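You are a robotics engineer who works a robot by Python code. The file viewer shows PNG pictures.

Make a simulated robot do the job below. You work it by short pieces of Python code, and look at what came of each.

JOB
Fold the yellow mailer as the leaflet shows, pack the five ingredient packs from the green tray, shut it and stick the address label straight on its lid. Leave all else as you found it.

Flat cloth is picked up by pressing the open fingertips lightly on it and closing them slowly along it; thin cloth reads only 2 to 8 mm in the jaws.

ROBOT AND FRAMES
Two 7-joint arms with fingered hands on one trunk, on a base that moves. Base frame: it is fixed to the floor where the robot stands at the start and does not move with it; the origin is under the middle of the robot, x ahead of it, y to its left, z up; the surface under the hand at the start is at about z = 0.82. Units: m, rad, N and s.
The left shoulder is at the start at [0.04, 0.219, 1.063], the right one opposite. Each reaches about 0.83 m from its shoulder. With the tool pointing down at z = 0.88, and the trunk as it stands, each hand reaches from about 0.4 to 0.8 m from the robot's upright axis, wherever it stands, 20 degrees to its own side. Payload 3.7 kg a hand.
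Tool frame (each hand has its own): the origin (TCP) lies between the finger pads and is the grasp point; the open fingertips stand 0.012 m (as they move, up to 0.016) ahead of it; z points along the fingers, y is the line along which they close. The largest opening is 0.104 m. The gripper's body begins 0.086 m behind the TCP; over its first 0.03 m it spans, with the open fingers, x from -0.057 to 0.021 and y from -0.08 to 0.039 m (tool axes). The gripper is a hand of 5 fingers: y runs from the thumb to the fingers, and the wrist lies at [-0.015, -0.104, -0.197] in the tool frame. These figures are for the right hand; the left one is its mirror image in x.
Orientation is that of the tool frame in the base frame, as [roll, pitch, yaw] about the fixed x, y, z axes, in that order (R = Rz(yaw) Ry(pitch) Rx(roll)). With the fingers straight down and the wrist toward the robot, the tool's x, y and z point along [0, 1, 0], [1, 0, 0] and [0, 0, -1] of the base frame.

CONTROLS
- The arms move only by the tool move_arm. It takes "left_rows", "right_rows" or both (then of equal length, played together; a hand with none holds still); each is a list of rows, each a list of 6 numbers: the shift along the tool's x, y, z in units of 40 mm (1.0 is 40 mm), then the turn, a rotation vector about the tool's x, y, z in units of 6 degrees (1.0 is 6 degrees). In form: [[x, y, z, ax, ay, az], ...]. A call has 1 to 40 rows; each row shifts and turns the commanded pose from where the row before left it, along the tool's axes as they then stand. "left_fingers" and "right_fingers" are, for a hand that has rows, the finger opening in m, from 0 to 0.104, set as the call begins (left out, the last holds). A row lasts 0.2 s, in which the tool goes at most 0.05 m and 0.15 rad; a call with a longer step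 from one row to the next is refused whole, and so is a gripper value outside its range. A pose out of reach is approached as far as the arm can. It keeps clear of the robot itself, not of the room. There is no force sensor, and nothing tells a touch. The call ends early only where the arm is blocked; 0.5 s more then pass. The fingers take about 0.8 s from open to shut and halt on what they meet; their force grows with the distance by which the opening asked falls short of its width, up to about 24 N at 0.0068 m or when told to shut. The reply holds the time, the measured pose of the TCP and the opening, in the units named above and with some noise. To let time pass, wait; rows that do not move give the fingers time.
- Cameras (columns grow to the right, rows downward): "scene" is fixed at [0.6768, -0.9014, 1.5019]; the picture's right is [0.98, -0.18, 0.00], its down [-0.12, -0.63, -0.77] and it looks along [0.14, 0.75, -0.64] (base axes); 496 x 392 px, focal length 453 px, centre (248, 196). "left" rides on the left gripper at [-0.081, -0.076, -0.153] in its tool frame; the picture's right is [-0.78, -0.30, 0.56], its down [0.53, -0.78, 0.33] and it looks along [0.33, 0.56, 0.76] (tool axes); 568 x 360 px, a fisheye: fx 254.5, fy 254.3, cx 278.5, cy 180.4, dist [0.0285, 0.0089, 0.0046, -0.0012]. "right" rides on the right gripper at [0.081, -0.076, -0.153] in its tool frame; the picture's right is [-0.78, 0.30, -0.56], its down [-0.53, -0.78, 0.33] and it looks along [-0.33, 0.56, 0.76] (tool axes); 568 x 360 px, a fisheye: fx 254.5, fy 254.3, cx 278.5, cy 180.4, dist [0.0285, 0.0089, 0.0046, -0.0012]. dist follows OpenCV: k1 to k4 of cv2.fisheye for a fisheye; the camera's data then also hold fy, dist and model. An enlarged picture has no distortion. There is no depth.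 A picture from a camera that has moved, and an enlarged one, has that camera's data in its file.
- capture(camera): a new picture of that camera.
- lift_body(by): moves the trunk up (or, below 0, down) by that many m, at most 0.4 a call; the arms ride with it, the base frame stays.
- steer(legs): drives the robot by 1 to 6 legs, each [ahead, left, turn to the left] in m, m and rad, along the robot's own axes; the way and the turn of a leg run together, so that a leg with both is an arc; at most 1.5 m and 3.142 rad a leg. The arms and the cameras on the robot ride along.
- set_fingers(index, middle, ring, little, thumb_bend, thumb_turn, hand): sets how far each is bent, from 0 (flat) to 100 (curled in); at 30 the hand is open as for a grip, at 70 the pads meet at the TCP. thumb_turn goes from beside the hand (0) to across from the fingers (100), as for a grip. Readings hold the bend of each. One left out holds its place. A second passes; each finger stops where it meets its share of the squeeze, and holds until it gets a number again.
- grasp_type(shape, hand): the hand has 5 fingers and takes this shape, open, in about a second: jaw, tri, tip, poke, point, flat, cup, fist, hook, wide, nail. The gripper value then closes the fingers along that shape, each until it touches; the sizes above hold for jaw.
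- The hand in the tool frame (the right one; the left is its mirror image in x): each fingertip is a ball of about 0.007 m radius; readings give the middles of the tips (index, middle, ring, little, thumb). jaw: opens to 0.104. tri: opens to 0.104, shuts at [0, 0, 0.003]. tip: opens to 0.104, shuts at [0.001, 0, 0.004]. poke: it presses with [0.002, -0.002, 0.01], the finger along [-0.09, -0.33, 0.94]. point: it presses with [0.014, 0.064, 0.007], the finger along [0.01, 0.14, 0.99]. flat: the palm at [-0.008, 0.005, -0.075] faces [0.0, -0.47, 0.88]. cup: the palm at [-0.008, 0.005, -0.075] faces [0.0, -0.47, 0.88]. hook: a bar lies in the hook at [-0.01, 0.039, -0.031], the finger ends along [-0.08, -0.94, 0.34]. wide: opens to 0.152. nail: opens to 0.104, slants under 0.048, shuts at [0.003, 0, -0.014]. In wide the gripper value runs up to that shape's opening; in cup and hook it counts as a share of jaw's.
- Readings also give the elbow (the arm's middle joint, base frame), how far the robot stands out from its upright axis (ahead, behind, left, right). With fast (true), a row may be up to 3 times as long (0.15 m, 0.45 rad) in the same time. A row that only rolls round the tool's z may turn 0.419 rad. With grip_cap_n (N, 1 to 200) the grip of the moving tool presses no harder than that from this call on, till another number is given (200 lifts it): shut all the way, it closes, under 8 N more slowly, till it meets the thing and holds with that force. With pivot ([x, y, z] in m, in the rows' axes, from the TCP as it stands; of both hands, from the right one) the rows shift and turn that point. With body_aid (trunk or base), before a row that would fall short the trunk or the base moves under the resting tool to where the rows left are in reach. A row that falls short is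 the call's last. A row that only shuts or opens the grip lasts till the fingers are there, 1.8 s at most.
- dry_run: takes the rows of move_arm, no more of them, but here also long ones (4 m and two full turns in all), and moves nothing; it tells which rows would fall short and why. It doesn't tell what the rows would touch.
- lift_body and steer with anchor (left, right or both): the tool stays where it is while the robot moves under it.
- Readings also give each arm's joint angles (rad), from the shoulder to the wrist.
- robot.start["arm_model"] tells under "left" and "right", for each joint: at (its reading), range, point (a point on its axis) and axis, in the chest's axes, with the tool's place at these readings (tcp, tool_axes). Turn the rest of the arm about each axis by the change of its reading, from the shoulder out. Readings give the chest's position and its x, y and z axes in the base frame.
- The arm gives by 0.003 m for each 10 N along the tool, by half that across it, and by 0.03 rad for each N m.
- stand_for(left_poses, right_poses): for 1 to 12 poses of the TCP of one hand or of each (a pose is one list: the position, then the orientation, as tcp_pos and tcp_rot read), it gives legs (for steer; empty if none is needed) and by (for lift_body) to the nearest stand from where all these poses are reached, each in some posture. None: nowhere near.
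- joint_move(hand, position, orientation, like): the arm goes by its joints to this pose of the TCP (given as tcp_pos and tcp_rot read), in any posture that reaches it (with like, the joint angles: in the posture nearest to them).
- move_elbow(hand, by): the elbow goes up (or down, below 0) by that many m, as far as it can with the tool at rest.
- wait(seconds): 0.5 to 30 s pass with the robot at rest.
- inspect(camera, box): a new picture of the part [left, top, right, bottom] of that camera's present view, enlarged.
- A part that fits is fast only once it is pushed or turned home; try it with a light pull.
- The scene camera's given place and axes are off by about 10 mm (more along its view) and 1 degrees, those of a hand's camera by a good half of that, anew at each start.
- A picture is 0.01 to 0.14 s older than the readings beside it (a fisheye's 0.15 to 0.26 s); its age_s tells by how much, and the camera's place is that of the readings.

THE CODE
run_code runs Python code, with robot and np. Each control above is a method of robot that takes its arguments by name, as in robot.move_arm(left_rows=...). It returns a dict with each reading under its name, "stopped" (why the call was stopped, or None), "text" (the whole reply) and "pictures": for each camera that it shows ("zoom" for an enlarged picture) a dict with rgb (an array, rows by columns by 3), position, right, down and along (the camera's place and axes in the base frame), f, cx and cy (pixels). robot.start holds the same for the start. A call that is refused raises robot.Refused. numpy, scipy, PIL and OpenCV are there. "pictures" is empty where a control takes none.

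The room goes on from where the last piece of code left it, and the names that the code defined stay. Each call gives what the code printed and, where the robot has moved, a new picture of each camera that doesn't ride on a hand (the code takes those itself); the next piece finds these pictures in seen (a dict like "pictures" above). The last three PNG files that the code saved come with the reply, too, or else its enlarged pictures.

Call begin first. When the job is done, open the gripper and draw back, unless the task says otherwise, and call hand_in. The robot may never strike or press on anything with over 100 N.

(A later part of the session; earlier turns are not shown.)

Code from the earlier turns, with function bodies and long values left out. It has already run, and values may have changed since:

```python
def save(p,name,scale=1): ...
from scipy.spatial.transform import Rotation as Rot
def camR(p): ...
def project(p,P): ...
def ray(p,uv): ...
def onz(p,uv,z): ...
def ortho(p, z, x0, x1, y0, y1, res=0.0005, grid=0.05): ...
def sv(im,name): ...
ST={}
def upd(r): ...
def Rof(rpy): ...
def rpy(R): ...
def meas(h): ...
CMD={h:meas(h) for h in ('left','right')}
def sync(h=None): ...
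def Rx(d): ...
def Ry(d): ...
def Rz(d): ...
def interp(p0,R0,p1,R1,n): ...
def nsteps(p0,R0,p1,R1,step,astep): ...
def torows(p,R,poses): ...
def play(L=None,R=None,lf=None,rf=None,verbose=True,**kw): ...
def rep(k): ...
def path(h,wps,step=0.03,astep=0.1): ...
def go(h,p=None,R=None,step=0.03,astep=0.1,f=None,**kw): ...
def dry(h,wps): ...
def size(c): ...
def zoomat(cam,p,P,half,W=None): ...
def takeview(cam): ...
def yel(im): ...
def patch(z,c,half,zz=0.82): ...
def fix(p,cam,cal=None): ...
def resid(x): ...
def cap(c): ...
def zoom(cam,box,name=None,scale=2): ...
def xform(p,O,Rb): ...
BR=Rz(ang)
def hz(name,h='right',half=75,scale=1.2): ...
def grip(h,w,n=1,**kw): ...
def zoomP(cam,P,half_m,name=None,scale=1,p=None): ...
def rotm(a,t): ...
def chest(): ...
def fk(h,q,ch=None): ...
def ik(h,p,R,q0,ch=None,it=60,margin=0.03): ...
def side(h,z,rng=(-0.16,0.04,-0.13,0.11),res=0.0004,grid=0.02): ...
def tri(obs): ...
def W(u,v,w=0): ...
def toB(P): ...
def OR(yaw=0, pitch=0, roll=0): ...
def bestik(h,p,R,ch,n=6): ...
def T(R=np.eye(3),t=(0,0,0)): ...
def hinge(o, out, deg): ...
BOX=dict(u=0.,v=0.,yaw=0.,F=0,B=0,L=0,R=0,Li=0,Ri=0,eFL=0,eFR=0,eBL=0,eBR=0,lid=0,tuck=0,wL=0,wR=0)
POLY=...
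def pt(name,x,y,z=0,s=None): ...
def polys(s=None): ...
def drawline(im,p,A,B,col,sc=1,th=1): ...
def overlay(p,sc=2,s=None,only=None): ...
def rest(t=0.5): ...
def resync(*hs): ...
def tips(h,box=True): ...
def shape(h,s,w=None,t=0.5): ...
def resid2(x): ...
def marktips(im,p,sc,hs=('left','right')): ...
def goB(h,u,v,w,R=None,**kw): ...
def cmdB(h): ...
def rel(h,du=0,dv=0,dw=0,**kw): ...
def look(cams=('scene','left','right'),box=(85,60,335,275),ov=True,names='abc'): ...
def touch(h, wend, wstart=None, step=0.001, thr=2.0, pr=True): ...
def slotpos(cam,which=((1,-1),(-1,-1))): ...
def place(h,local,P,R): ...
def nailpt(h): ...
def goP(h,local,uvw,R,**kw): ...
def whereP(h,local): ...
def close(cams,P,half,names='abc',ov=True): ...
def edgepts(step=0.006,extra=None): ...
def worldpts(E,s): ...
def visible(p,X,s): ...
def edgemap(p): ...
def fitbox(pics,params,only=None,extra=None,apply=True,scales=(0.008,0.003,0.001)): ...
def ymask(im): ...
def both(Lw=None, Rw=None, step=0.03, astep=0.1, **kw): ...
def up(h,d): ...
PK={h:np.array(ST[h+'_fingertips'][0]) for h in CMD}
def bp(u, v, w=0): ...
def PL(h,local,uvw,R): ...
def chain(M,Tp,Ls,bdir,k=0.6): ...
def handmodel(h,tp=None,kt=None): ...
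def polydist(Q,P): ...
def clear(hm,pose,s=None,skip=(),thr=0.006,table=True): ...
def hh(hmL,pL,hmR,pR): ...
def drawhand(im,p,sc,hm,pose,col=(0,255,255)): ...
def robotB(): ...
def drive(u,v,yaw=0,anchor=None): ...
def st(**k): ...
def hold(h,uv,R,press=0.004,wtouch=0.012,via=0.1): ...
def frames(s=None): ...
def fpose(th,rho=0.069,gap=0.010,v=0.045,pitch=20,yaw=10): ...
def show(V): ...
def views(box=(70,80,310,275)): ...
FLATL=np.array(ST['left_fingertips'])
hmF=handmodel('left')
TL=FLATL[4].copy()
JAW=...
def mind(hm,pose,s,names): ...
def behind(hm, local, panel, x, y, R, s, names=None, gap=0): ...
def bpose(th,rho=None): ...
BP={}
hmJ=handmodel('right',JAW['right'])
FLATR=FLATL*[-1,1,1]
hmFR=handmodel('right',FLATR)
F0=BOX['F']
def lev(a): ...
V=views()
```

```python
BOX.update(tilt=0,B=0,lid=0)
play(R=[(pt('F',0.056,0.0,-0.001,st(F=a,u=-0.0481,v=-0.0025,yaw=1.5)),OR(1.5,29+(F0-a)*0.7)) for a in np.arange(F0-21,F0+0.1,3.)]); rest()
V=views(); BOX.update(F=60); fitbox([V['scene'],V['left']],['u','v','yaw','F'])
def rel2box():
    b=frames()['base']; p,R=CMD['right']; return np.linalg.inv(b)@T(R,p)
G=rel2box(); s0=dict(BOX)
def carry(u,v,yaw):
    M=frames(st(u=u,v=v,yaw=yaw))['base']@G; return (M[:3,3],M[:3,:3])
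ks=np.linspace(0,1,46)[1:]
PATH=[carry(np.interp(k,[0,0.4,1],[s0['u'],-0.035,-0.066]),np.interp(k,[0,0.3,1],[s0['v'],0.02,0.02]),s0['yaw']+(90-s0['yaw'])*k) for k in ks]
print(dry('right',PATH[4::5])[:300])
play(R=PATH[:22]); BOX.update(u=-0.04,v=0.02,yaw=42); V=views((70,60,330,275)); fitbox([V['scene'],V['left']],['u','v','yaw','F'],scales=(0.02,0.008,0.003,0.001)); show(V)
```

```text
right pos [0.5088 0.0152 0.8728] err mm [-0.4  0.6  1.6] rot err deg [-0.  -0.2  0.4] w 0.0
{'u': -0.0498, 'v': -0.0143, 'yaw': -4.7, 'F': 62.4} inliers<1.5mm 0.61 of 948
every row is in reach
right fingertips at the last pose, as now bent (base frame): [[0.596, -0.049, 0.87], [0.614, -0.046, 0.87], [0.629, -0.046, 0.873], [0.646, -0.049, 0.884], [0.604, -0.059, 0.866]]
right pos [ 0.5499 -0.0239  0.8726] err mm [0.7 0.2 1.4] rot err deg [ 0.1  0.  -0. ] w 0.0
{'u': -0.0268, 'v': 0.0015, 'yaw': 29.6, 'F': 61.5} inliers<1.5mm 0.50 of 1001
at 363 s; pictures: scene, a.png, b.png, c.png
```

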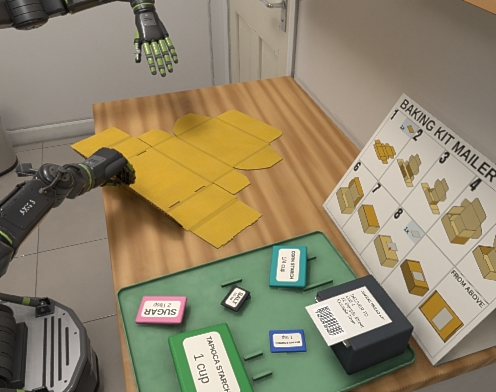

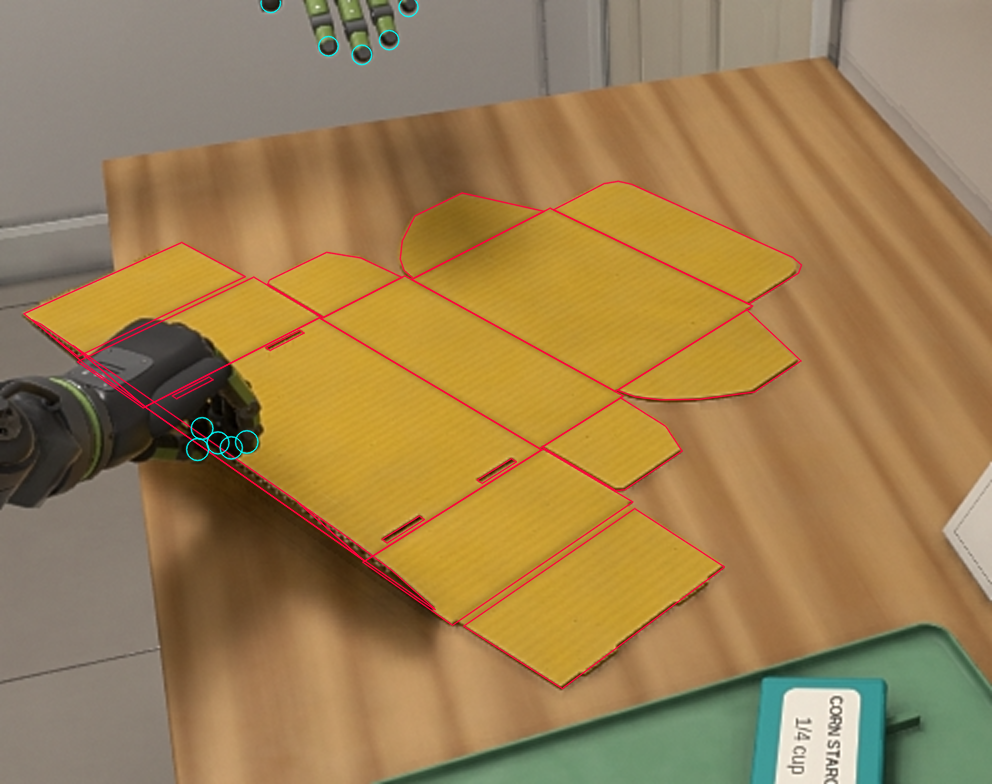

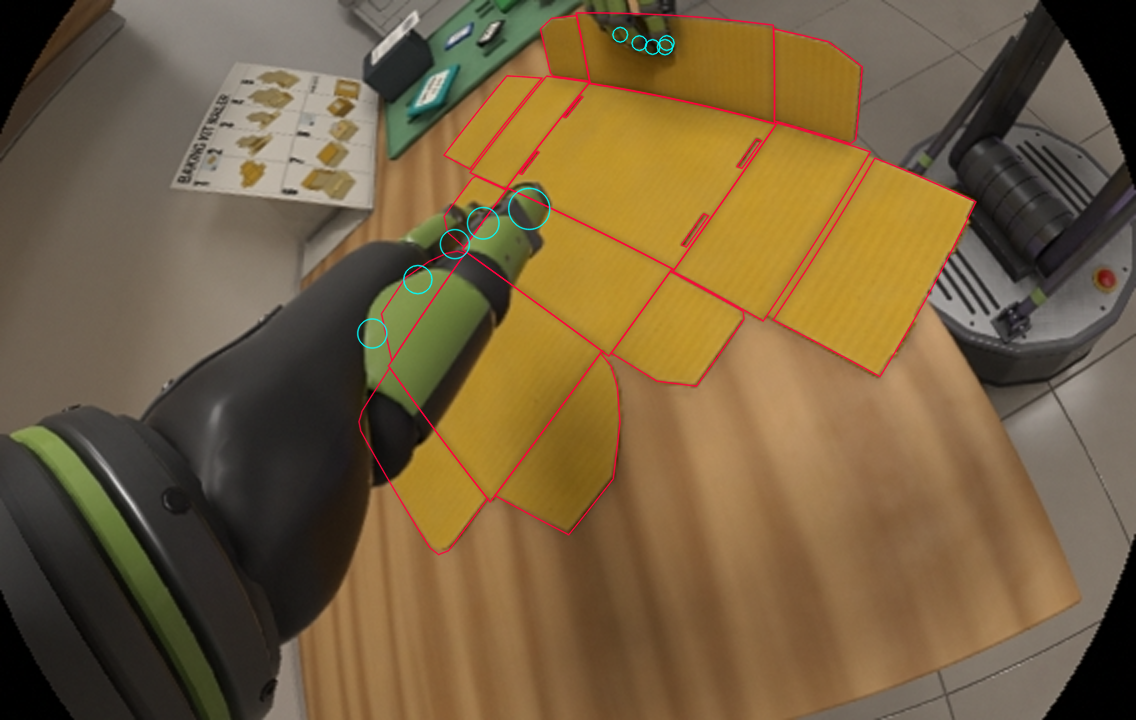

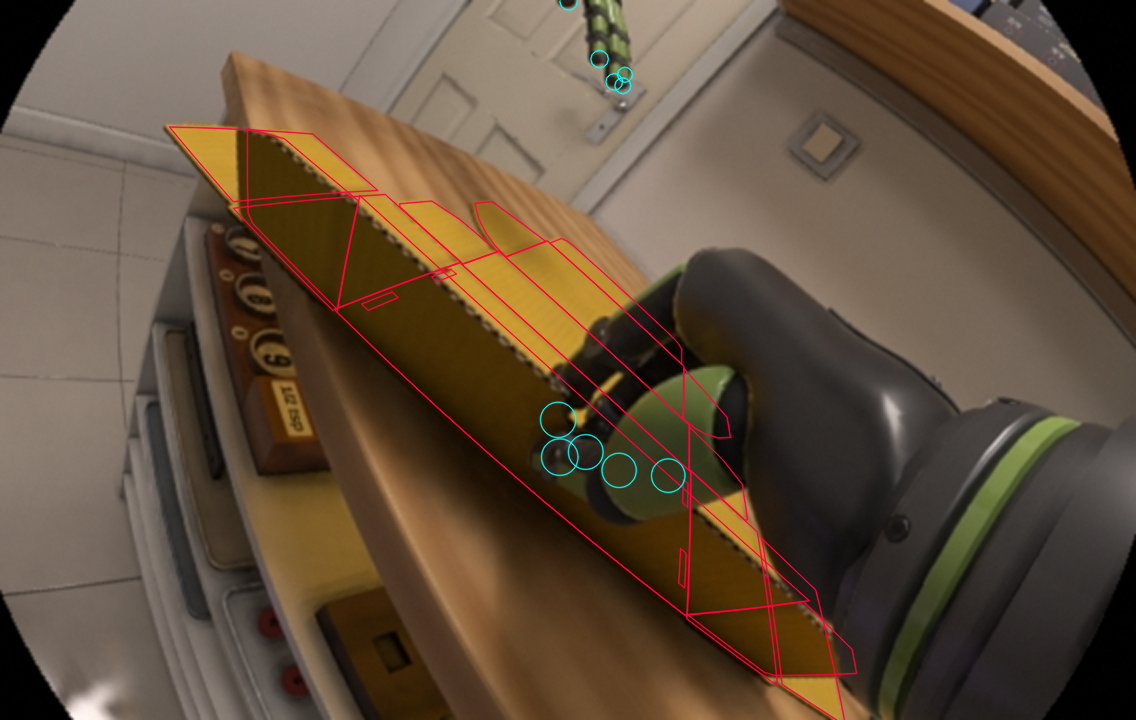

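```python
play(R=PATH[22:38]); BOX.update(u=-0.04,v=0.02,yaw=62); V=views((40,60,330,290)); fitbox([V['scene'],V['left']],['u','v','yaw','F'],scales=(0.02,0.008,0.003,0.001)); show(V); print(ST['right_fingertips'],ST['right_joint angles'])
```

```text
right pos [ 0.5839 -0.0518  0.8729] err mm [-1.1  0.2  1.7] rot err deg [ 0.1  0.1 -0. ] w 0.0
{'u': -0.03, 'v': 0.0107, 'yaw': 58.5, 'F': 62.3} inliers<1.5mm 0.36 of 961
[[0.0057, 0.006, 0.0044], [-0.0107, 0.002, 0.0023], [-0.0277, -0.0019, -0.0011], [-0.0417, 0.0012, -0.0138], [-0.0006, -0.0081, 0.0026]] [1.639, 0.703, -2.267, 1.499, 0.302, 0.625, 1.031]
at 366 s; pictures: scene, a.png, b.png, c.png
```

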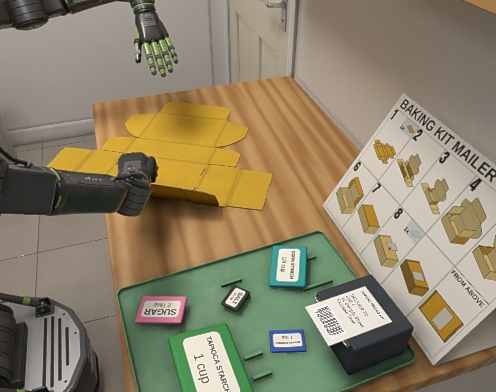

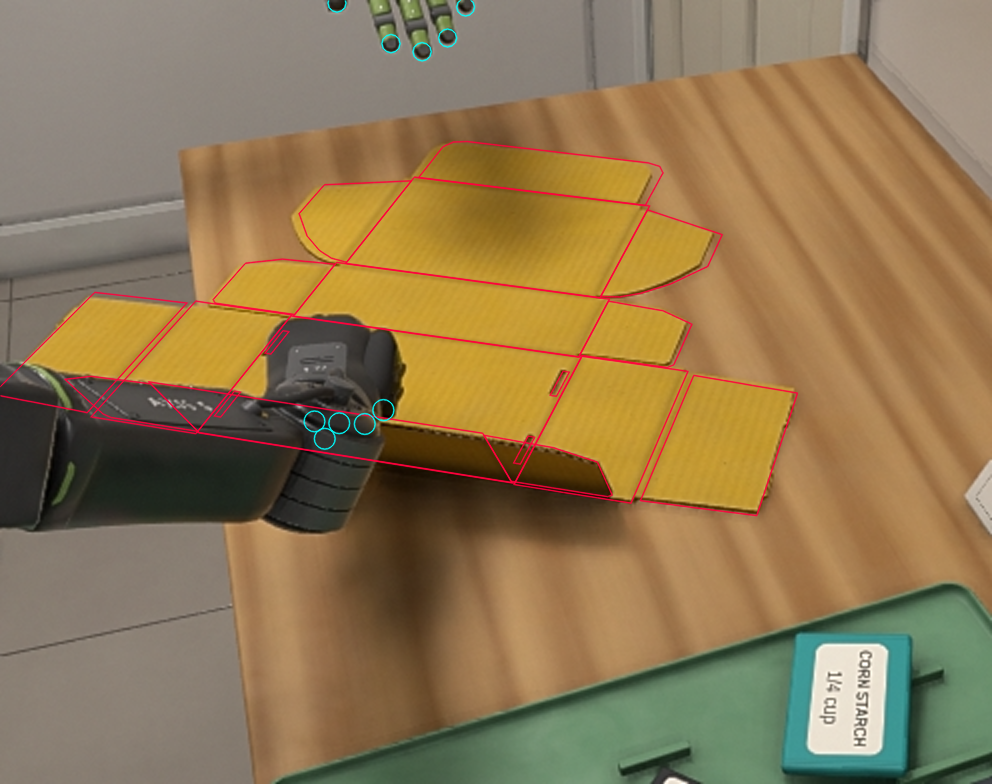

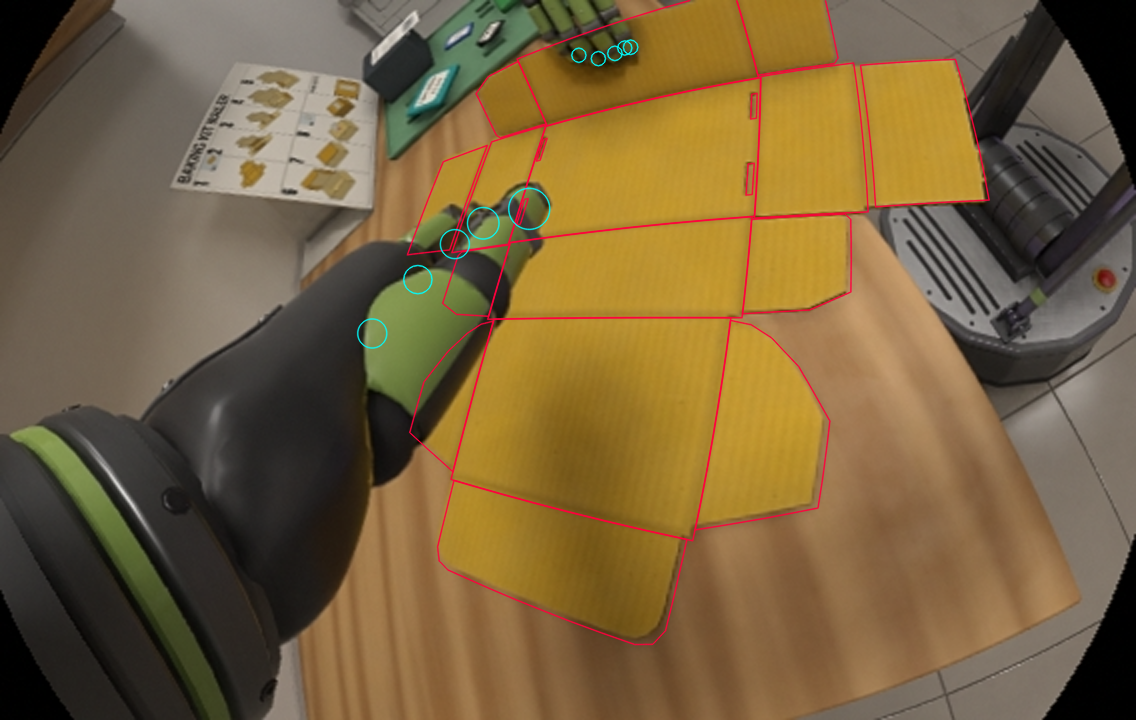

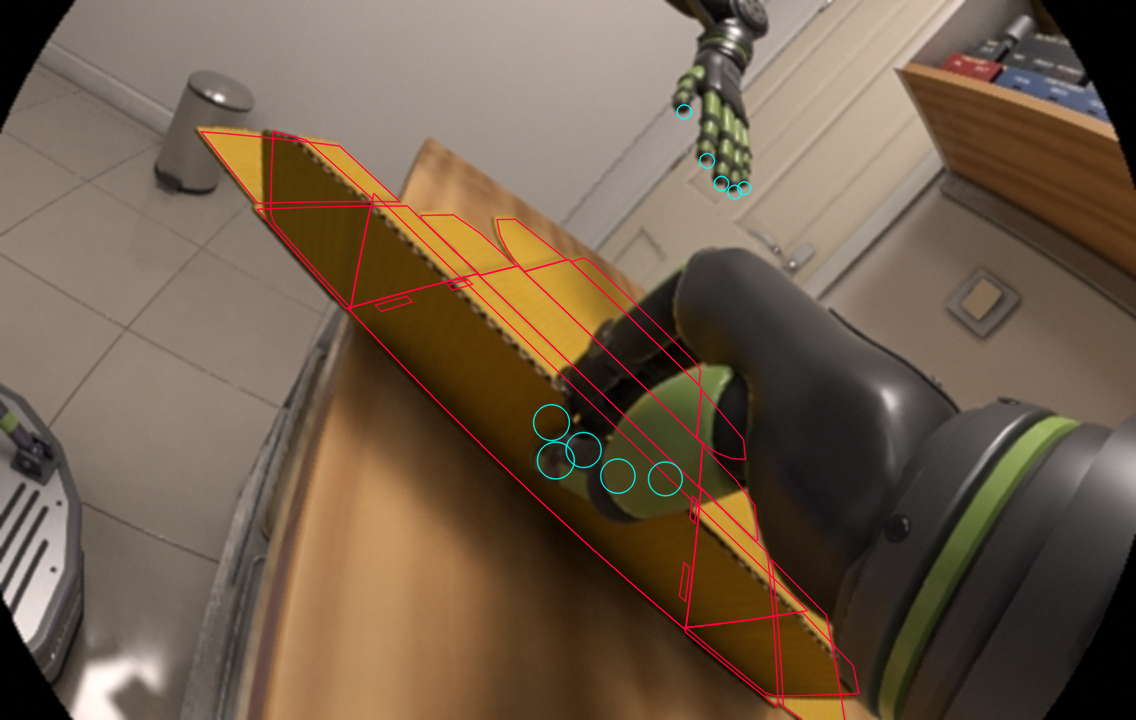

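```python
cR=CMD['right']
drive(-0.66,0.0,anchor='right'); rest(); sync(); print(toB(cR[0]),cmdB('right'))
shape('left','poke',t=1.5); resync('left')
V=views((40,60,330,290)); fitbox([V['scene'],V['left']],['u','v','yaw','F'])
s0=dict(BOX); G=rel2box(); pin=G[:3,3].copy(); y0=np.degrees(np.arctan2(*(BR.T@CMD['right'][1][:,1])[[1,0]])); print(pin,y0)
LP=[];RP=[]
for k in np.linspace(0,1,25):
    s=st(u=s0['u']+(-0.066-s0['u'])*k,v=s0['v']+(0.02-s0['v'])*k,yaw=s0['yaw']+(90-s0['yaw'])*k)
    RP.append((pt('base',*pin,s=s),Rz((92-y0)*k)@CMD['right'][1]))
    LP.append(place('left',PK['left'],pt('base',0.0805,0.235,-0.003,s),OR(-45)))
off=frames()['base'][:3,0]*0.015
print(dry('left',[(LP[0][0]+off+[0,0,0.08],LP[0][1])]+LP[::6])[:300]); print(dry('right',RP[::6])[:300]); print(toB(LP[0][0]+off),hh(handmodel('left'),LP[-1],handmodel('right'),RP[-1]))
```

```text
drive None [-0.6642  0.0052] 0.09313962575416035
[-0.0848 -0.0798  0.0484] [-0.0855 -0.0789  0.0489]
{'u': -0.0405, 'v': 0.0116, 'yaw': 64.7, 'F': 70.6} inliers<1.5mm 0.45 of 963
[-0.1011  0.002   0.0489] 81.4012300763811
every row is in reach
left fingertips at the last pose, as now bent (base frame): [[0.349, 0.104, 0.821], [0.353, 0.115, 0.871], [0.361, 0.129, 0.879], [0.367, 0.139, 0.886], [0.344, 0.103, 0.865]]
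every row is in reach
right fingertips at the last pose, as now bent (base frame): [[0.594, -0.046, 0.871], [0.612, -0.046, 0.87], [0.63, -0.051, 0.873], [0.644, -0.051, 0.884], [0.602, -0.058, 0.865]]
[-0.2119  0.2002 -0.    ] (237, 'middle1', 'index2')
at 373 s; pictures: scene, 593_zoom.png
```

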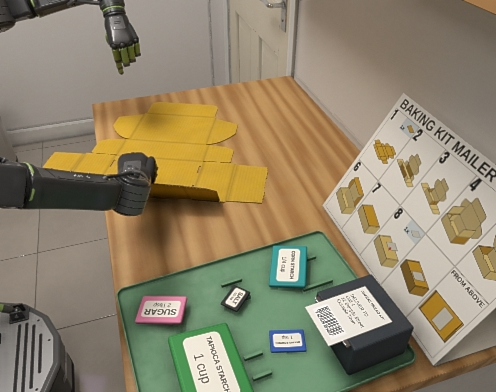

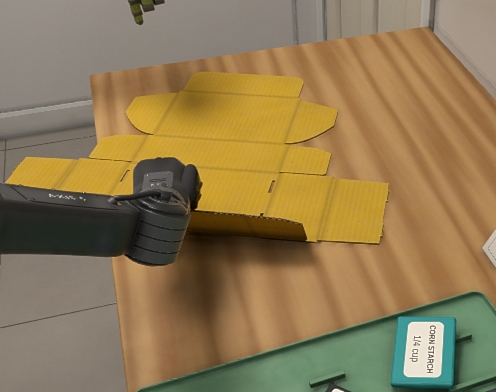

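```python
go('left',LP[0][0]+off+[0,0,0.08],LP[0][1]); go('left',LP[0][0]+off,step=0.02); go('left',*LP[0],step=0.005)
play(L=LP,R=RP); rest()
BOX.update(u=-0.066,v=0.02,yaw=90,F=62)
V=views((20,60,310,290)); fitbox([V['scene'],V['left']],['u','v','yaw','F']); show(V)
```

```text
left pos [0.4291 0.2112 0.905 ] err mm [ 1.6 -0.9  2.2] rot err deg [-0.1 -0.  -0.2] w 0.0
left pos [0.4281 0.2135 0.8239] err mm [0.6 1.4 1.1] rot err deg [-0.2  0.  -0.2] w 0.0
left pos [0.4235 0.1979 0.8241] err mm [ 0.8 -0.1  1.3] rot err deg [-0.1 -0.  -0.2] w 0.0
left pos [0.3505 0.1059 0.8247] err mm [0.4 0.9 1.9] rot err deg [-0.1 -0.  -0.2] w 0.0
right pos [ 0.6022 -0.0522  0.8721] err mm [ 0.4 -0.9  0.4] rot err deg [ 0.3 -0.   0.1] w 0.0
{'u': -0.0491, 'v': 0.0185, 'yaw': 80.3, 'F': 58.6} inliers<1.5mm 0.30 of 977
at 384 s; pictures: scene, a.png, b.png, c.png
```

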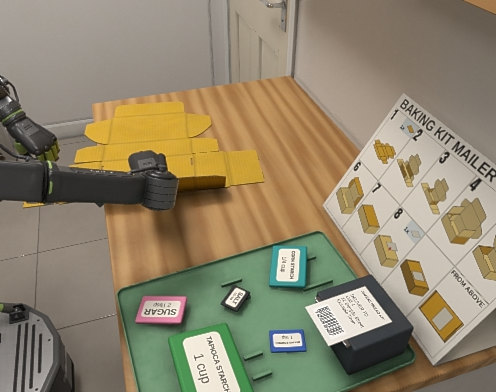

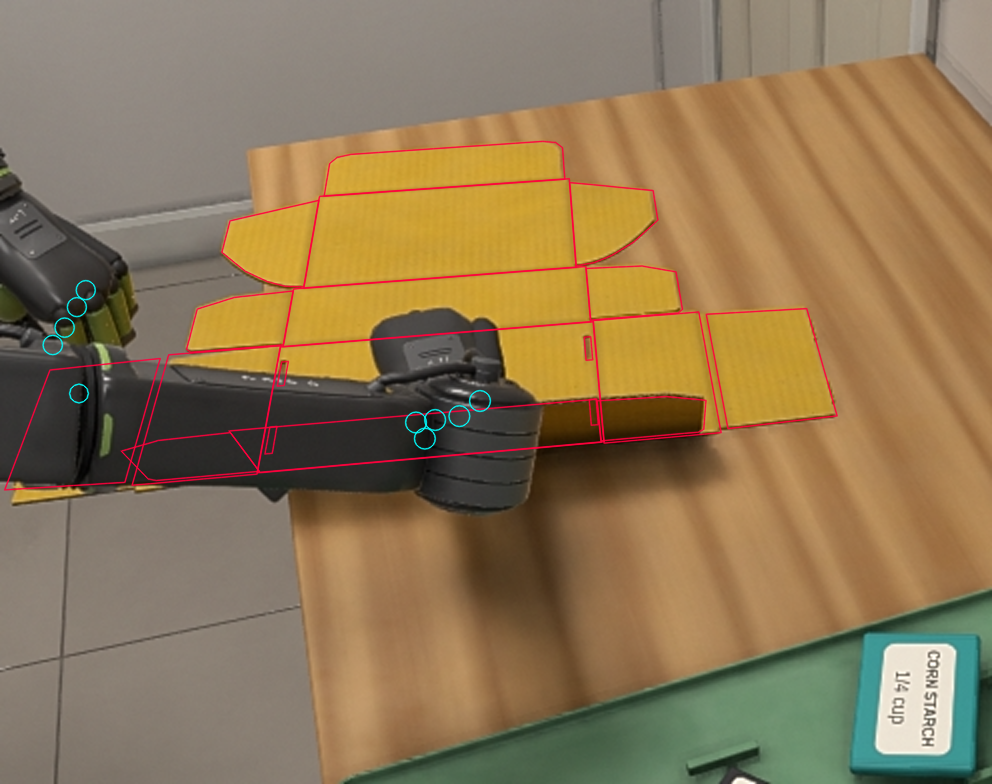

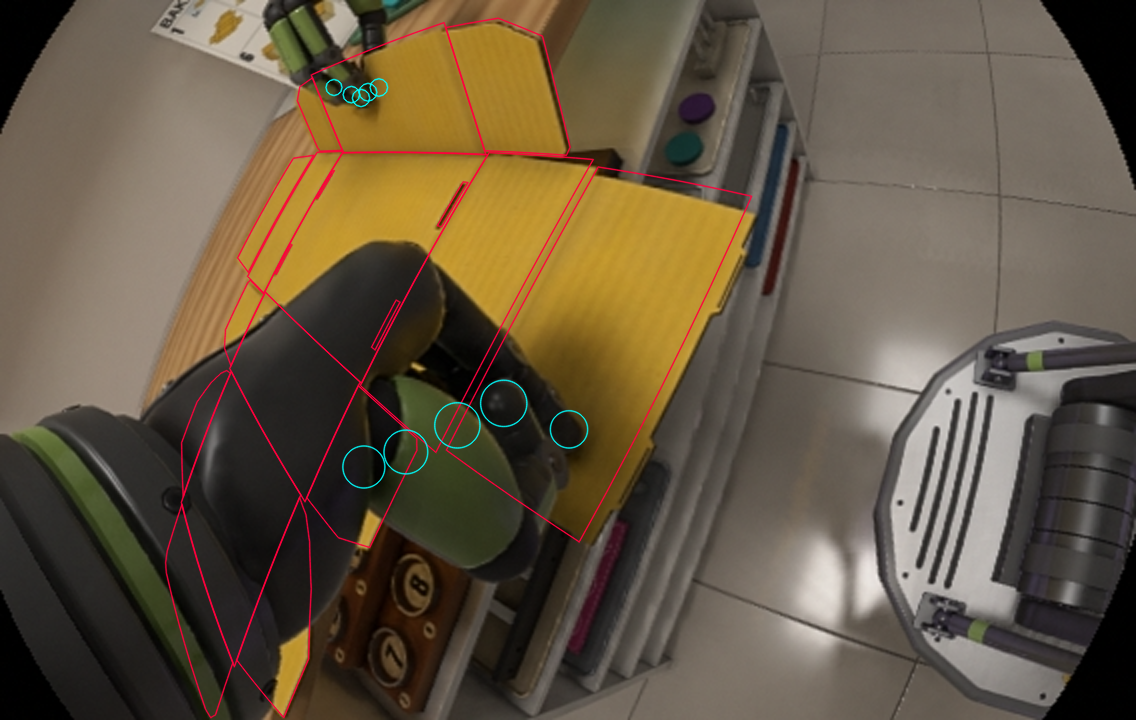

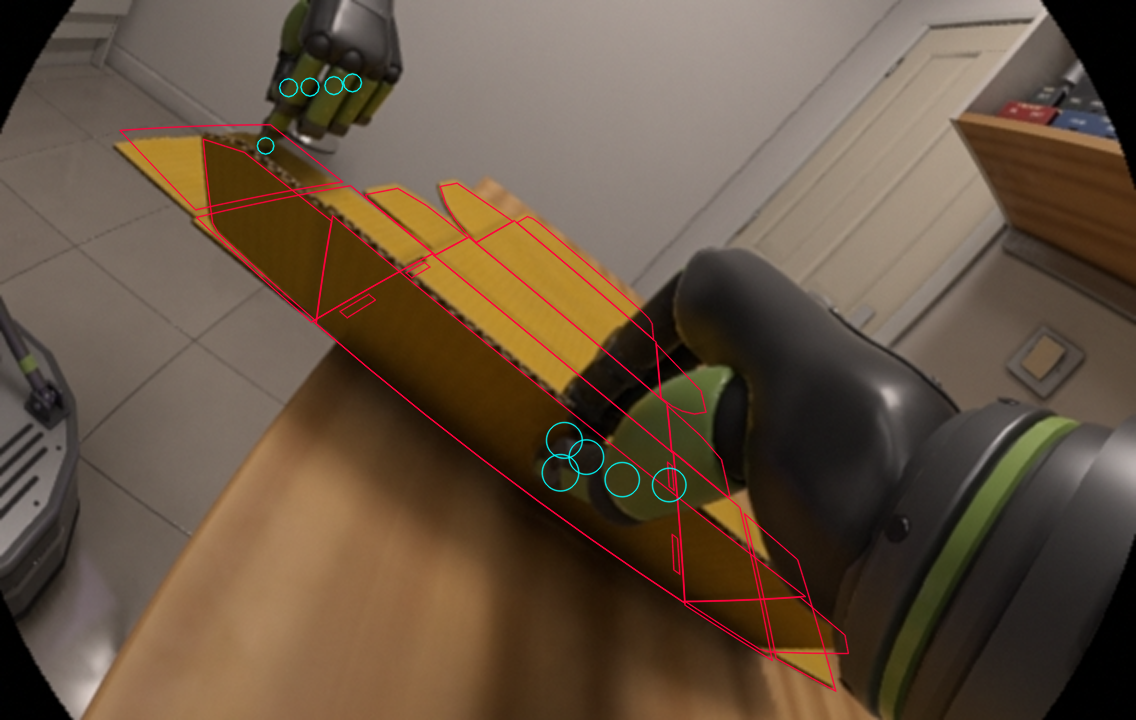

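```python
rel('left',0,0,0.04); rest()
V=views((20,60,310,290)); BOX.update(L=-1,Li=0); fitbox([V['scene'],V['left']],['u','v','yaw','F','L'])
s0=dict(BOX); G=rel2box(); pin=G[:3,3].copy(); y0=np.degrees(np.arctan2(*(BR.T@CMD['right'][1][:,1])[[1,0]])); print(pin,y0)
LP=[];RP=[]
for k in np.linspace(0,1,16):
    s=st(u=s0['u']+(-0.07-s0['u'])*k,v=s0['v']+(0.02-s0['v'])*k,yaw=s0['yaw']+(90-s0['yaw'])*k)
    RP.append((pt('base',*pin,s=s),Rz((97-y0)*k)@CMD['right'][1]))
    LP.append(place('left',PK['left'],pt('base',0.0805,0.235,-0.011,s),OR(-45,12)))
off=frames()['base'][:3,0]*0.018
go('left',LP[0][0]+off+[0,0,0.045],LP[0][1]); go('left',LP[0][0]+off,step=0.02); go('left',*LP[0],step=0.005)
play(L=LP,R=RP); rest()
BOX.update(u=-0.07,v=0.02,yaw=89)
V=views((20,60,310,290)); fitbox([V['scene'],V['left']],['u','v','yaw','F']); show(V)
```

```text
left pos [0.3518 0.1062 0.8655] err mm [1.7 1.2 2.7] rot err deg [-0.2 -0.1 -0.2] w 0.0
{'u': -0.0413, 'v': 0.0171, 'yaw': 75.9, 'F': 60.2, 'L': -2.8} inliers<1.5mm 0.40 of 984
[-0.1017  0.002   0.0489] 92.0
left pos [0.3978 0.1817 0.8622] err mm [0.5 1.3 2.7] rot err deg [-0.  -0.1  0. ] w 0.0
left pos [0.3972 0.1807 0.8158] err mm [-0.1  0.3  1.3] rot err deg [ 0. -0.  0.] w 0.0
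left pos [0.3945 0.1642 0.8169] err mm [-0.4  1.6  2.4] rot err deg [ 0. -0.  0.] w 0.0
left pos [0.3453 0.1047 0.8154] err mm [-0.4 -0.2  0.9] rot err deg [ 0.1 -0.2  0.1] w 0.0
right pos [ 0.5989 -0.0538  0.8716] err mm [ 1.  -1.3 -0.1] rot err deg [ 0.3 -0.1 -0.2] w 0.0
{'u': -0.071, 'v': 0.0183, 'yaw': 89.8, 'F': 56.3} inliers<1.5mm 0.34 of 922
at 392 s; pictures: scene, a.png, b.png, c.png
```

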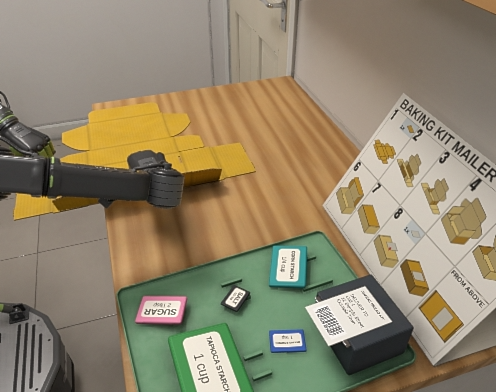

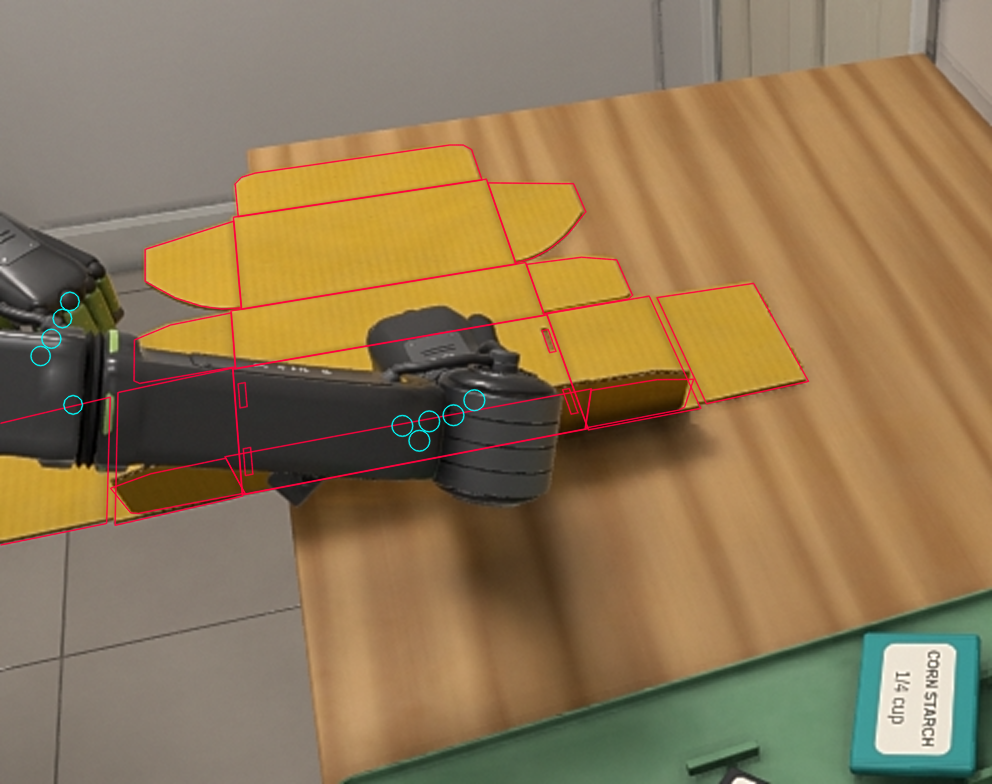

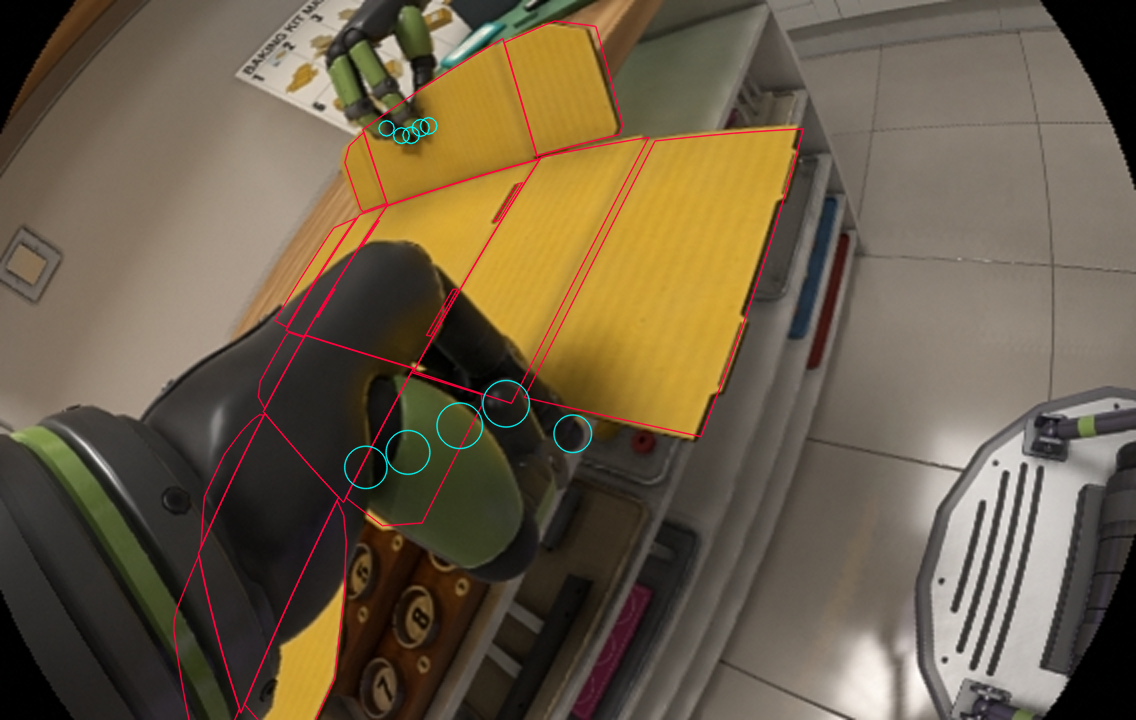

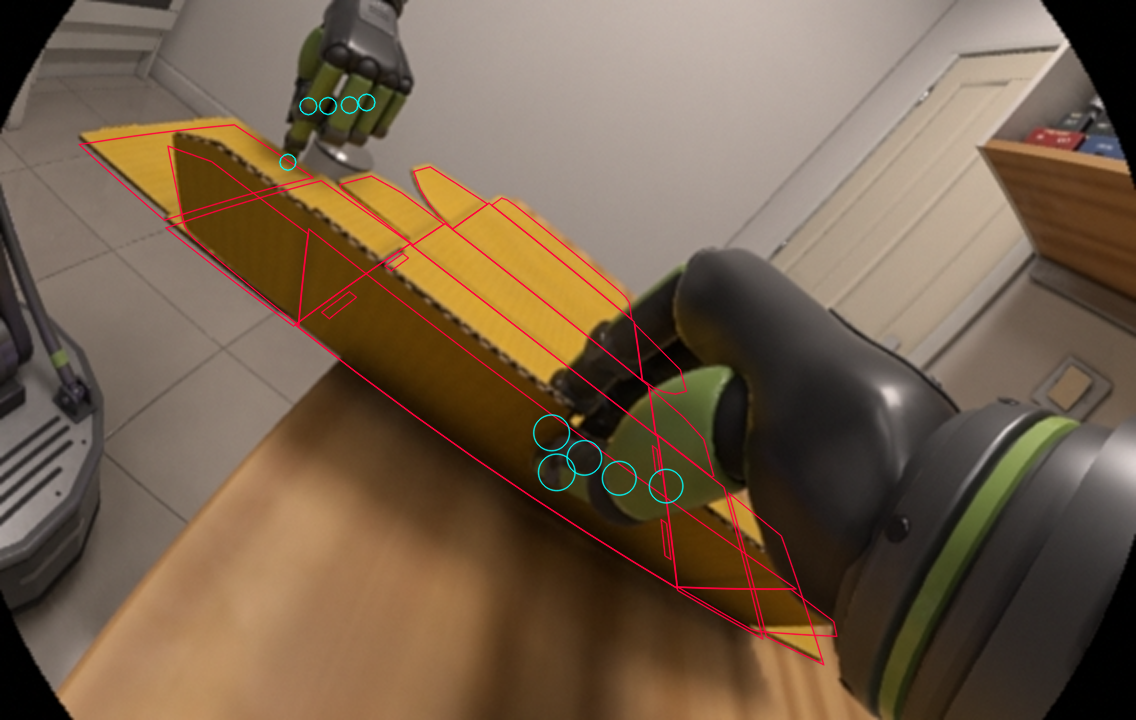

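```python
grip('right',0.045,3); rest()
p,R=CMD['right']; go('right',p-0.06*R[:,2],step=0.015); rel('right',0,0,0.04)
rel('left',0,0.03,0.0,step=0.01); rel('left',0,0.02,0.1)
def ORB(yaw=0,pitch=0,roll=0): return OR(yaw+BOX['yaw'],pitch,roll)
go('right',W(-0.13,-0.12,0.17),OR(90,0))
go('left',W(-0.36,0.24,0.12),OR(-10,15))
shape('left','flat',t=0); shape('right','flat',t=1.5)
upd(robot.set_fingers(index=15,middle=10,ring=15,hand='right')); rest(1.5); resync()
print(ST['right_fingertips'],ST['right_bend'],ST['left_fingertips'])
V=views((20,60,310,290)); BOX.update(L=-1,F=60); fitbox(list(V.values()),['u','v','yaw','F','L']); show(V)
```

```text
right pos [ 0.604  -0.0815  0.9253] err mm [-0.8 -0.7  1.1] rot err deg [ 0.4 -0.1 -0.2] w 0.0451
right pos [ 0.6031 -0.0828  0.9642] err mm [-1.7 -2.   0. ] rot err deg [ 0.4 -0.3 -0.3] w 0.0451
left pos [0.3424 0.1338 0.8152] err mm [ 0.1 -0.9  0.7] rot err deg [-0.  -0.1  0. ] w 0.0
left pos [0.3417 0.1553 0.9175] err mm [1.6 0.7 3. ] rot err deg [ 0.1 -0.1  0.1] w 0.0
right pos [ 0.5439 -0.0976  0.9931] err mm [-0.6 -0.7  0.3] rot err deg [ 0.3 -0.1 -0.4] w 0.0451
left pos [0.3319 0.167  0.919 ] err mm [ 55.9 -68.3 -23.8] rot err deg [  1.    2.4 -30.1] w 0.0
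[[0.0075, 0.0793, -0.0074], [-0.0104, 0.0922, -0.0081], [-0.0305, 0.0799, -0.008], [-0.0553, 0.0742, -0.0363], [0.0413, 0.0561, -0.0458]] [15.0, 10.0, 15.0, 1.0, 33.0, 6.0] [[-0.0106, 0.0941, -0.0214], [0.0105, 0.1066, -0.0189], [0.0329, 0.0982, -0.0241], [0.0552, 0.0756, -0.0366], [-0.0403, 0.056, -0.0473]]
{'u': -0.0713, 'v': 0.0188, 'yaw': 89.8, 'F': 59.5, 'L': -3.1} inliers<1.5mm 0.41 of 1434
at 409 s; pictures: scene, a.png, b.png, c.png
```

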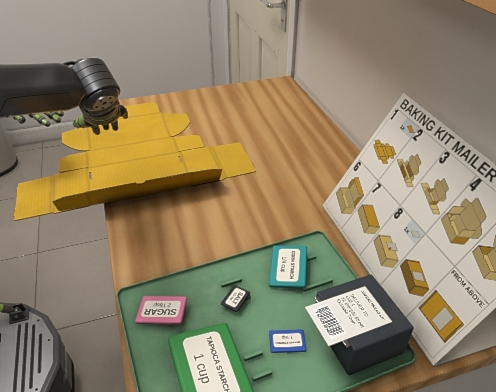

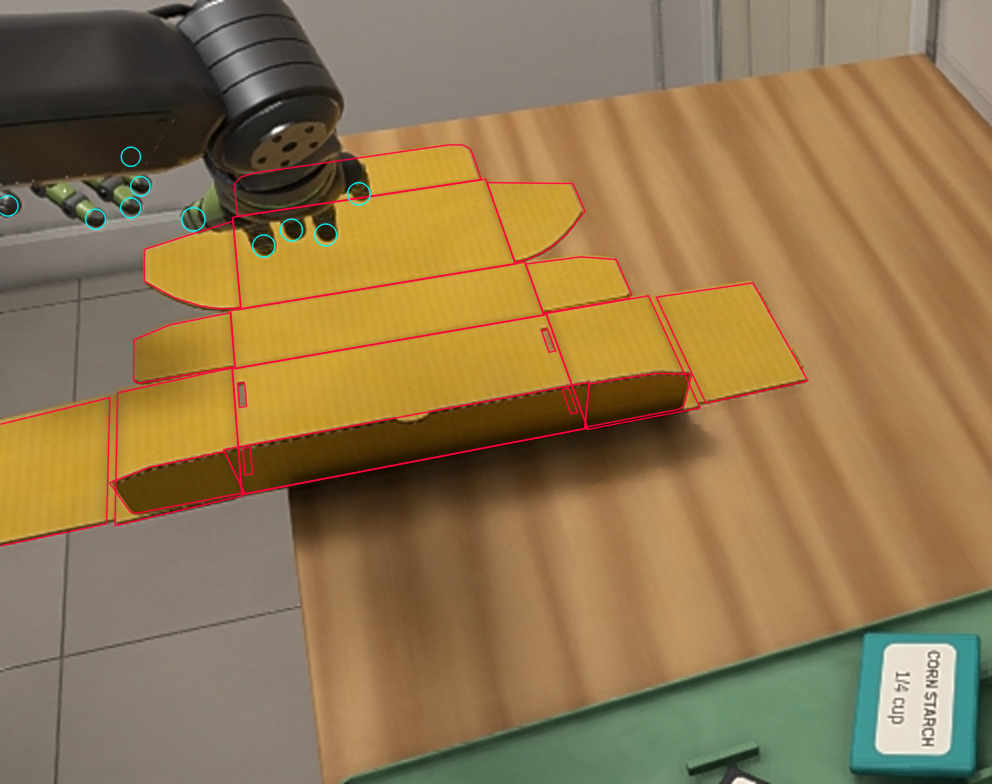

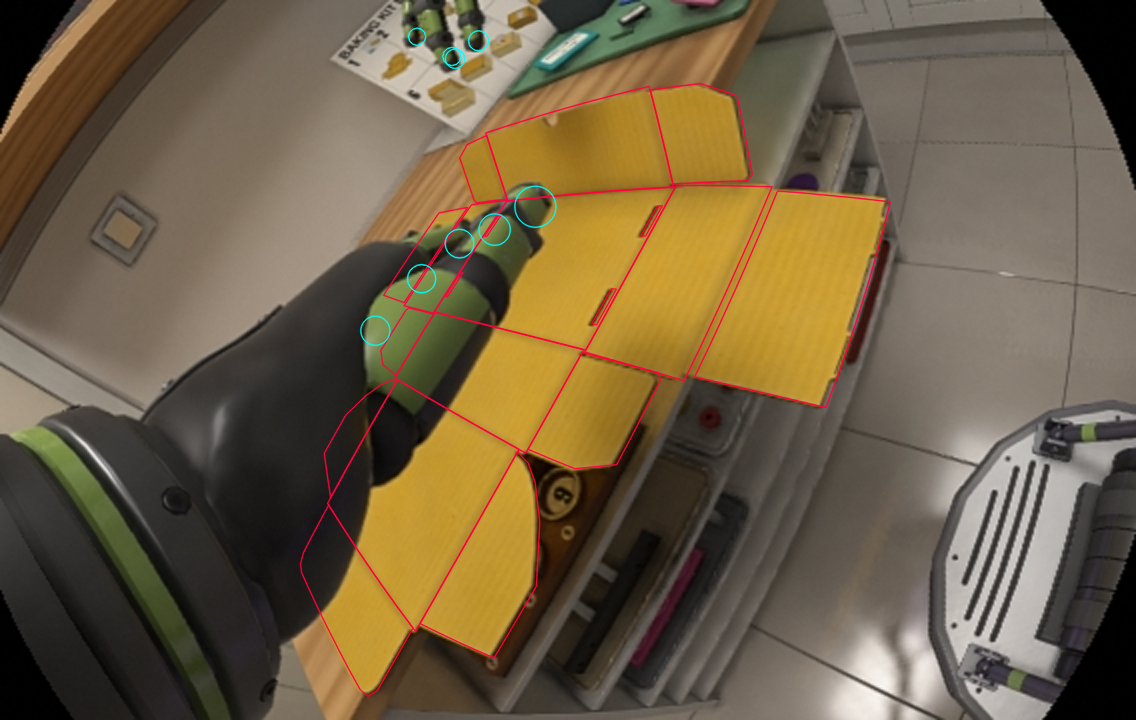

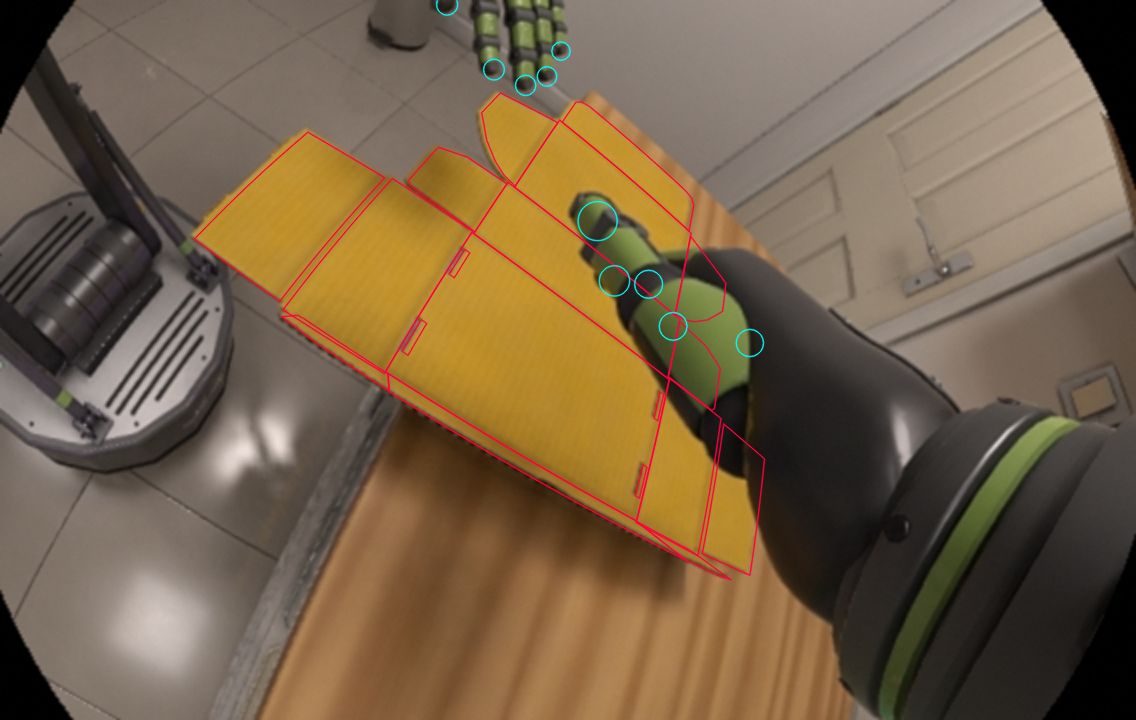

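```python
class Short(Exception): pass
_play=play
def play(L=None,R=None,lf=None,rf=None,verbose=True,tol=0.02,**kw):
    P={'left':L,'right':R}; P={k:list(v) for k,v in P.items() if v is not None}
    n=max(len(v) for v in P.values())
    for k in P: P[k]=P[k]+[P[k][-1]]*(n-len(P[k]))
    for s in range(0,n,40):
        a=dict(kw)
        for k in P: a[k+'_rows']=torows(*CMD[k],P[k][s:s+40])
        if s==0:
            if lf is not None: a['left_fingers']=lf
            if rf is not None: a['right_fingers']=rf
        r=upd(robot.move_arm(**a))
        for k in P: CMD[k]=P[k][s:s+40][-1]
        bad=[k for k in P if np.linalg.norm(meas(k)[0]-CMD[k][0])>tol or Rot.from_matrix(meas(k)[1].T@CMD[k][1]).magnitude()>0.09]
        head=r['text'].split('time:')[0].strip()
        if head: print('REPLY:',head[:400])
        if r['stopped'] or bad:
            print('STOPPED',r['stopped'],bad); [rep(k) for k in P]; print([l for l in r['text'].split('\n') if 'short' in l or 'block' in l]); [sync(k) for k in P]; raise Short()
    if verbose:
        for k in P: rep(k)
    return r
BOX.update(L=-2)
FLATL=np.array(ST['left_fingertips']); hmF=handmodel('left'); TL=FLATL[4].copy(); IL=FLATL[0].copy()
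HR=np.array(ST['right_fingertips']); hmH=handmodel('right')
def bpose(th):
    # thumb-tip reference: radial place and depth along the wall
    rho=np.interp(th,[0,20,40,70],[0.045,0.05,0.065,0.068]); y=np.interp(th,[0,10,35,50],[0.152,0.148,0.10,0.088])
    yaw=np.interp(th,[10,50],[-90,-103]); pit=np.interp(th,[0,20,45,120],[36,34,26,15])
    return behind(hmF,TL,'B',rho,y,ORB(yaw,pit),st(B=th),['B','lid'])
TS=[0,5,10,15,20,25,30,35,40,45,50,60,75,90,105,115,125,132]
BP={th:bpose(th) for th in TS}
for th in TS: print(th,toB(BP[th][0]),clear(hmF,BP[th],st(B=th),thr=0.004))
for pit in (0,3):
  for u in (-0.01,0,0.01):
    H=place('right',(HR[0]+HR[2])/2,W(*bp(u,0.05,0.007)),ORB(0,pit))
    print(pit,u,round(mind(hmH,H,st(F=60),['F','eFL','eFR'])*1e3),round(mind(hmH,H,st(B=127,lid=5),['B','lid','tuck','wL','wR'])*1e3),hh(hmF,BP[125],hmH,H))
```

```text
0 [-0.2403  0.1812 -0.0881] {'index2-B': 0.8, 'index3-B': 1.6, 'middle3-lid': 0.9, 'middle2-lid': 0.1, 'ring3-lid': 1.8, 'index1-eBL': -5.1, 'palm-eBL': 2.8, 'index2-eBL': -4.4, 'index3-eBL': 1.4, 'middle1-wL': -1.1, 'middle2-wL': -0.4, 'ring3-wL': 1.6, 'little2-wL': 3.0, 'ring2-wL': 0.3, 'middle3-wL': 0.8, 'little1-wL': 2.1, 'ring1-wL': -0.6, 'middle3-table': -3.9}
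5 [-0.2389  0.1834 -0.0804] {'index2-B': 0.0, 'index3-B': 0.8, 'middle3-lid': 2.2, 'middle2-lid': 1.4, 'thumb3-eBL': 3.4, 'palm-eBL': 3.1, 'index1-eBL': -5.9, 'index2-eBL': -5.2, 'index3-eBL': 0.8, 'middle1-wL': -0.1, 'middle2-wL': 0.7, 'ring2-wL': 3.2, 'middle3-wL': 2.3, 'index2-wL': 3.7, 'ring1-wL': 1.9, 'middle3-table': -6.0, 'ring3-table': 3.8}
10 [-0.2375  0.1848 -0.0735] {'index2-B': 0.0, 'index3-B': 1.3, 'middle2-lid': 3.8, 'index2-lid': 3.0, 'index3-lid': 3.8, 'thumb2-eBL': 2.1, 'palm-eBL': 3.7, 'thumb3-eBL': 1.1, 'index1-eBL': -5.2, 'index2-eBL': -4.5, 'index3-eBL': 1.6, 'middle1-wL': 2.0, 'middle2-wL': 2.9, 'index2-wL': 2.5, 'index3-wL': 3.8, 'middle3-table': -1.9, 'ring3-table': 2.9, 'index3-table': 3.7}
15 [-0.2273  0.1865 -0.0683] {'index2-B': 0.0, 'index3-B': 3.5, 'index2-lid': 2.2, 'thumb2-eBL': 1.9, 'palm-eBL': 2.9, 'thumb1-eBL': 3.9, 'thumb3-eBL': 0.6, 'index1-eBL': -2.8, 'index2-eBL': -2.1, 'index1-wL': 1.2, 'index2-wL': 1.4, 'middle3-table': 2.7, 'middle2-table': 3.3, 'index3-table': -2.3, 'ring3-table': 2.2}
20 [-0.2172  0.1878 -0.0636] {'index1-B': 0.1, 'index2-B': 0.8, 'index2-lid': 2.7, 'thumb3-eBL': 0.8, 'palm-eBL': 3.2, 'thumb2-eBL': 2.4, 'index1-eBL': 0.2, 'index2-eBL': 0.9, 'index1-wL': 0.8, 'index2-wL': 1.5, 'index3-table': 1.8}
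25 [-0.2084  0.1907 -0.0563] {'index1-B': 2.2, 'index2-B': 2.9, 'thumb3-B': 0.1, 'index1-lid': 1.8, 'index2-lid': 2.5, 'thumb2-eBL': 1.7, 'thumb3-eBL': -0.0, 'index1-wL': 1.8, 'index2-wL': 2.5}
30 [-0.1995  0.1933 -0.0493] {'thumb3-B': 0.1, 'thumb2-eBL': 1.9, 'thumb3-eBL': 1.4}
35 [-0.1906  0.1952 -0.0417] {'thumb2-B': 2.2, 'thumb3-B': 0.1, 'thumb2-eBL': 2.2, 'thumb3-eBL': 3.0}
40 [-0.1872  0.1964 -0.0338] {'thumb2-B': 2.6, 'thumb3-B': 0.1, 'thumb2-eBL': 3.0, 'thumb3-eBL': 4.0}
45 [-0.1838  0.1944 -0.0279] {'thumb2-B': 3.0, 'thumb3-B': 0.1}
50 [-0.1793  0.1919 -0.0226] {'thumb2-B': 3.8, 'thumb3-B': 0.1}
60 [-0.181   0.1844 -0.0129] {'thumb3-B': 0.1}
75 [-0.1835  0.1701 -0.0015] {'thumb3-B': 0.1}
90 [-0.1859  0.1534  0.0048] {'thumb3-B': 0.1}
105 [-0.1883  0.136   0.0065] {'thumb3-B': 0.1}
115 [-0.1899  0.1246  0.0052] {'thumb3-B': 0.1}
125 [-0.1907  0.1136  0.0013] {'thumb3-B': 0.1}
132 [-0.1907  0.1063 -0.0029] {'thumb3-B': 0.1}
0 -0.01 6 31 (57, 'thumb3', 'middle2')
0 0 10 22 (50, 'index3', 'middle2')
0 0.01 15 14 (41, 'index3', 'middle2')
3 -0.01 -1 41 (58, 'thumb3', 'middle2')
3 0 3 34 (50, 'index3', 'middle2')
3 0.01 8 27 (41, 'index3', 'middle2')
at 409 s; pictures: none, as the robot has not moved
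```

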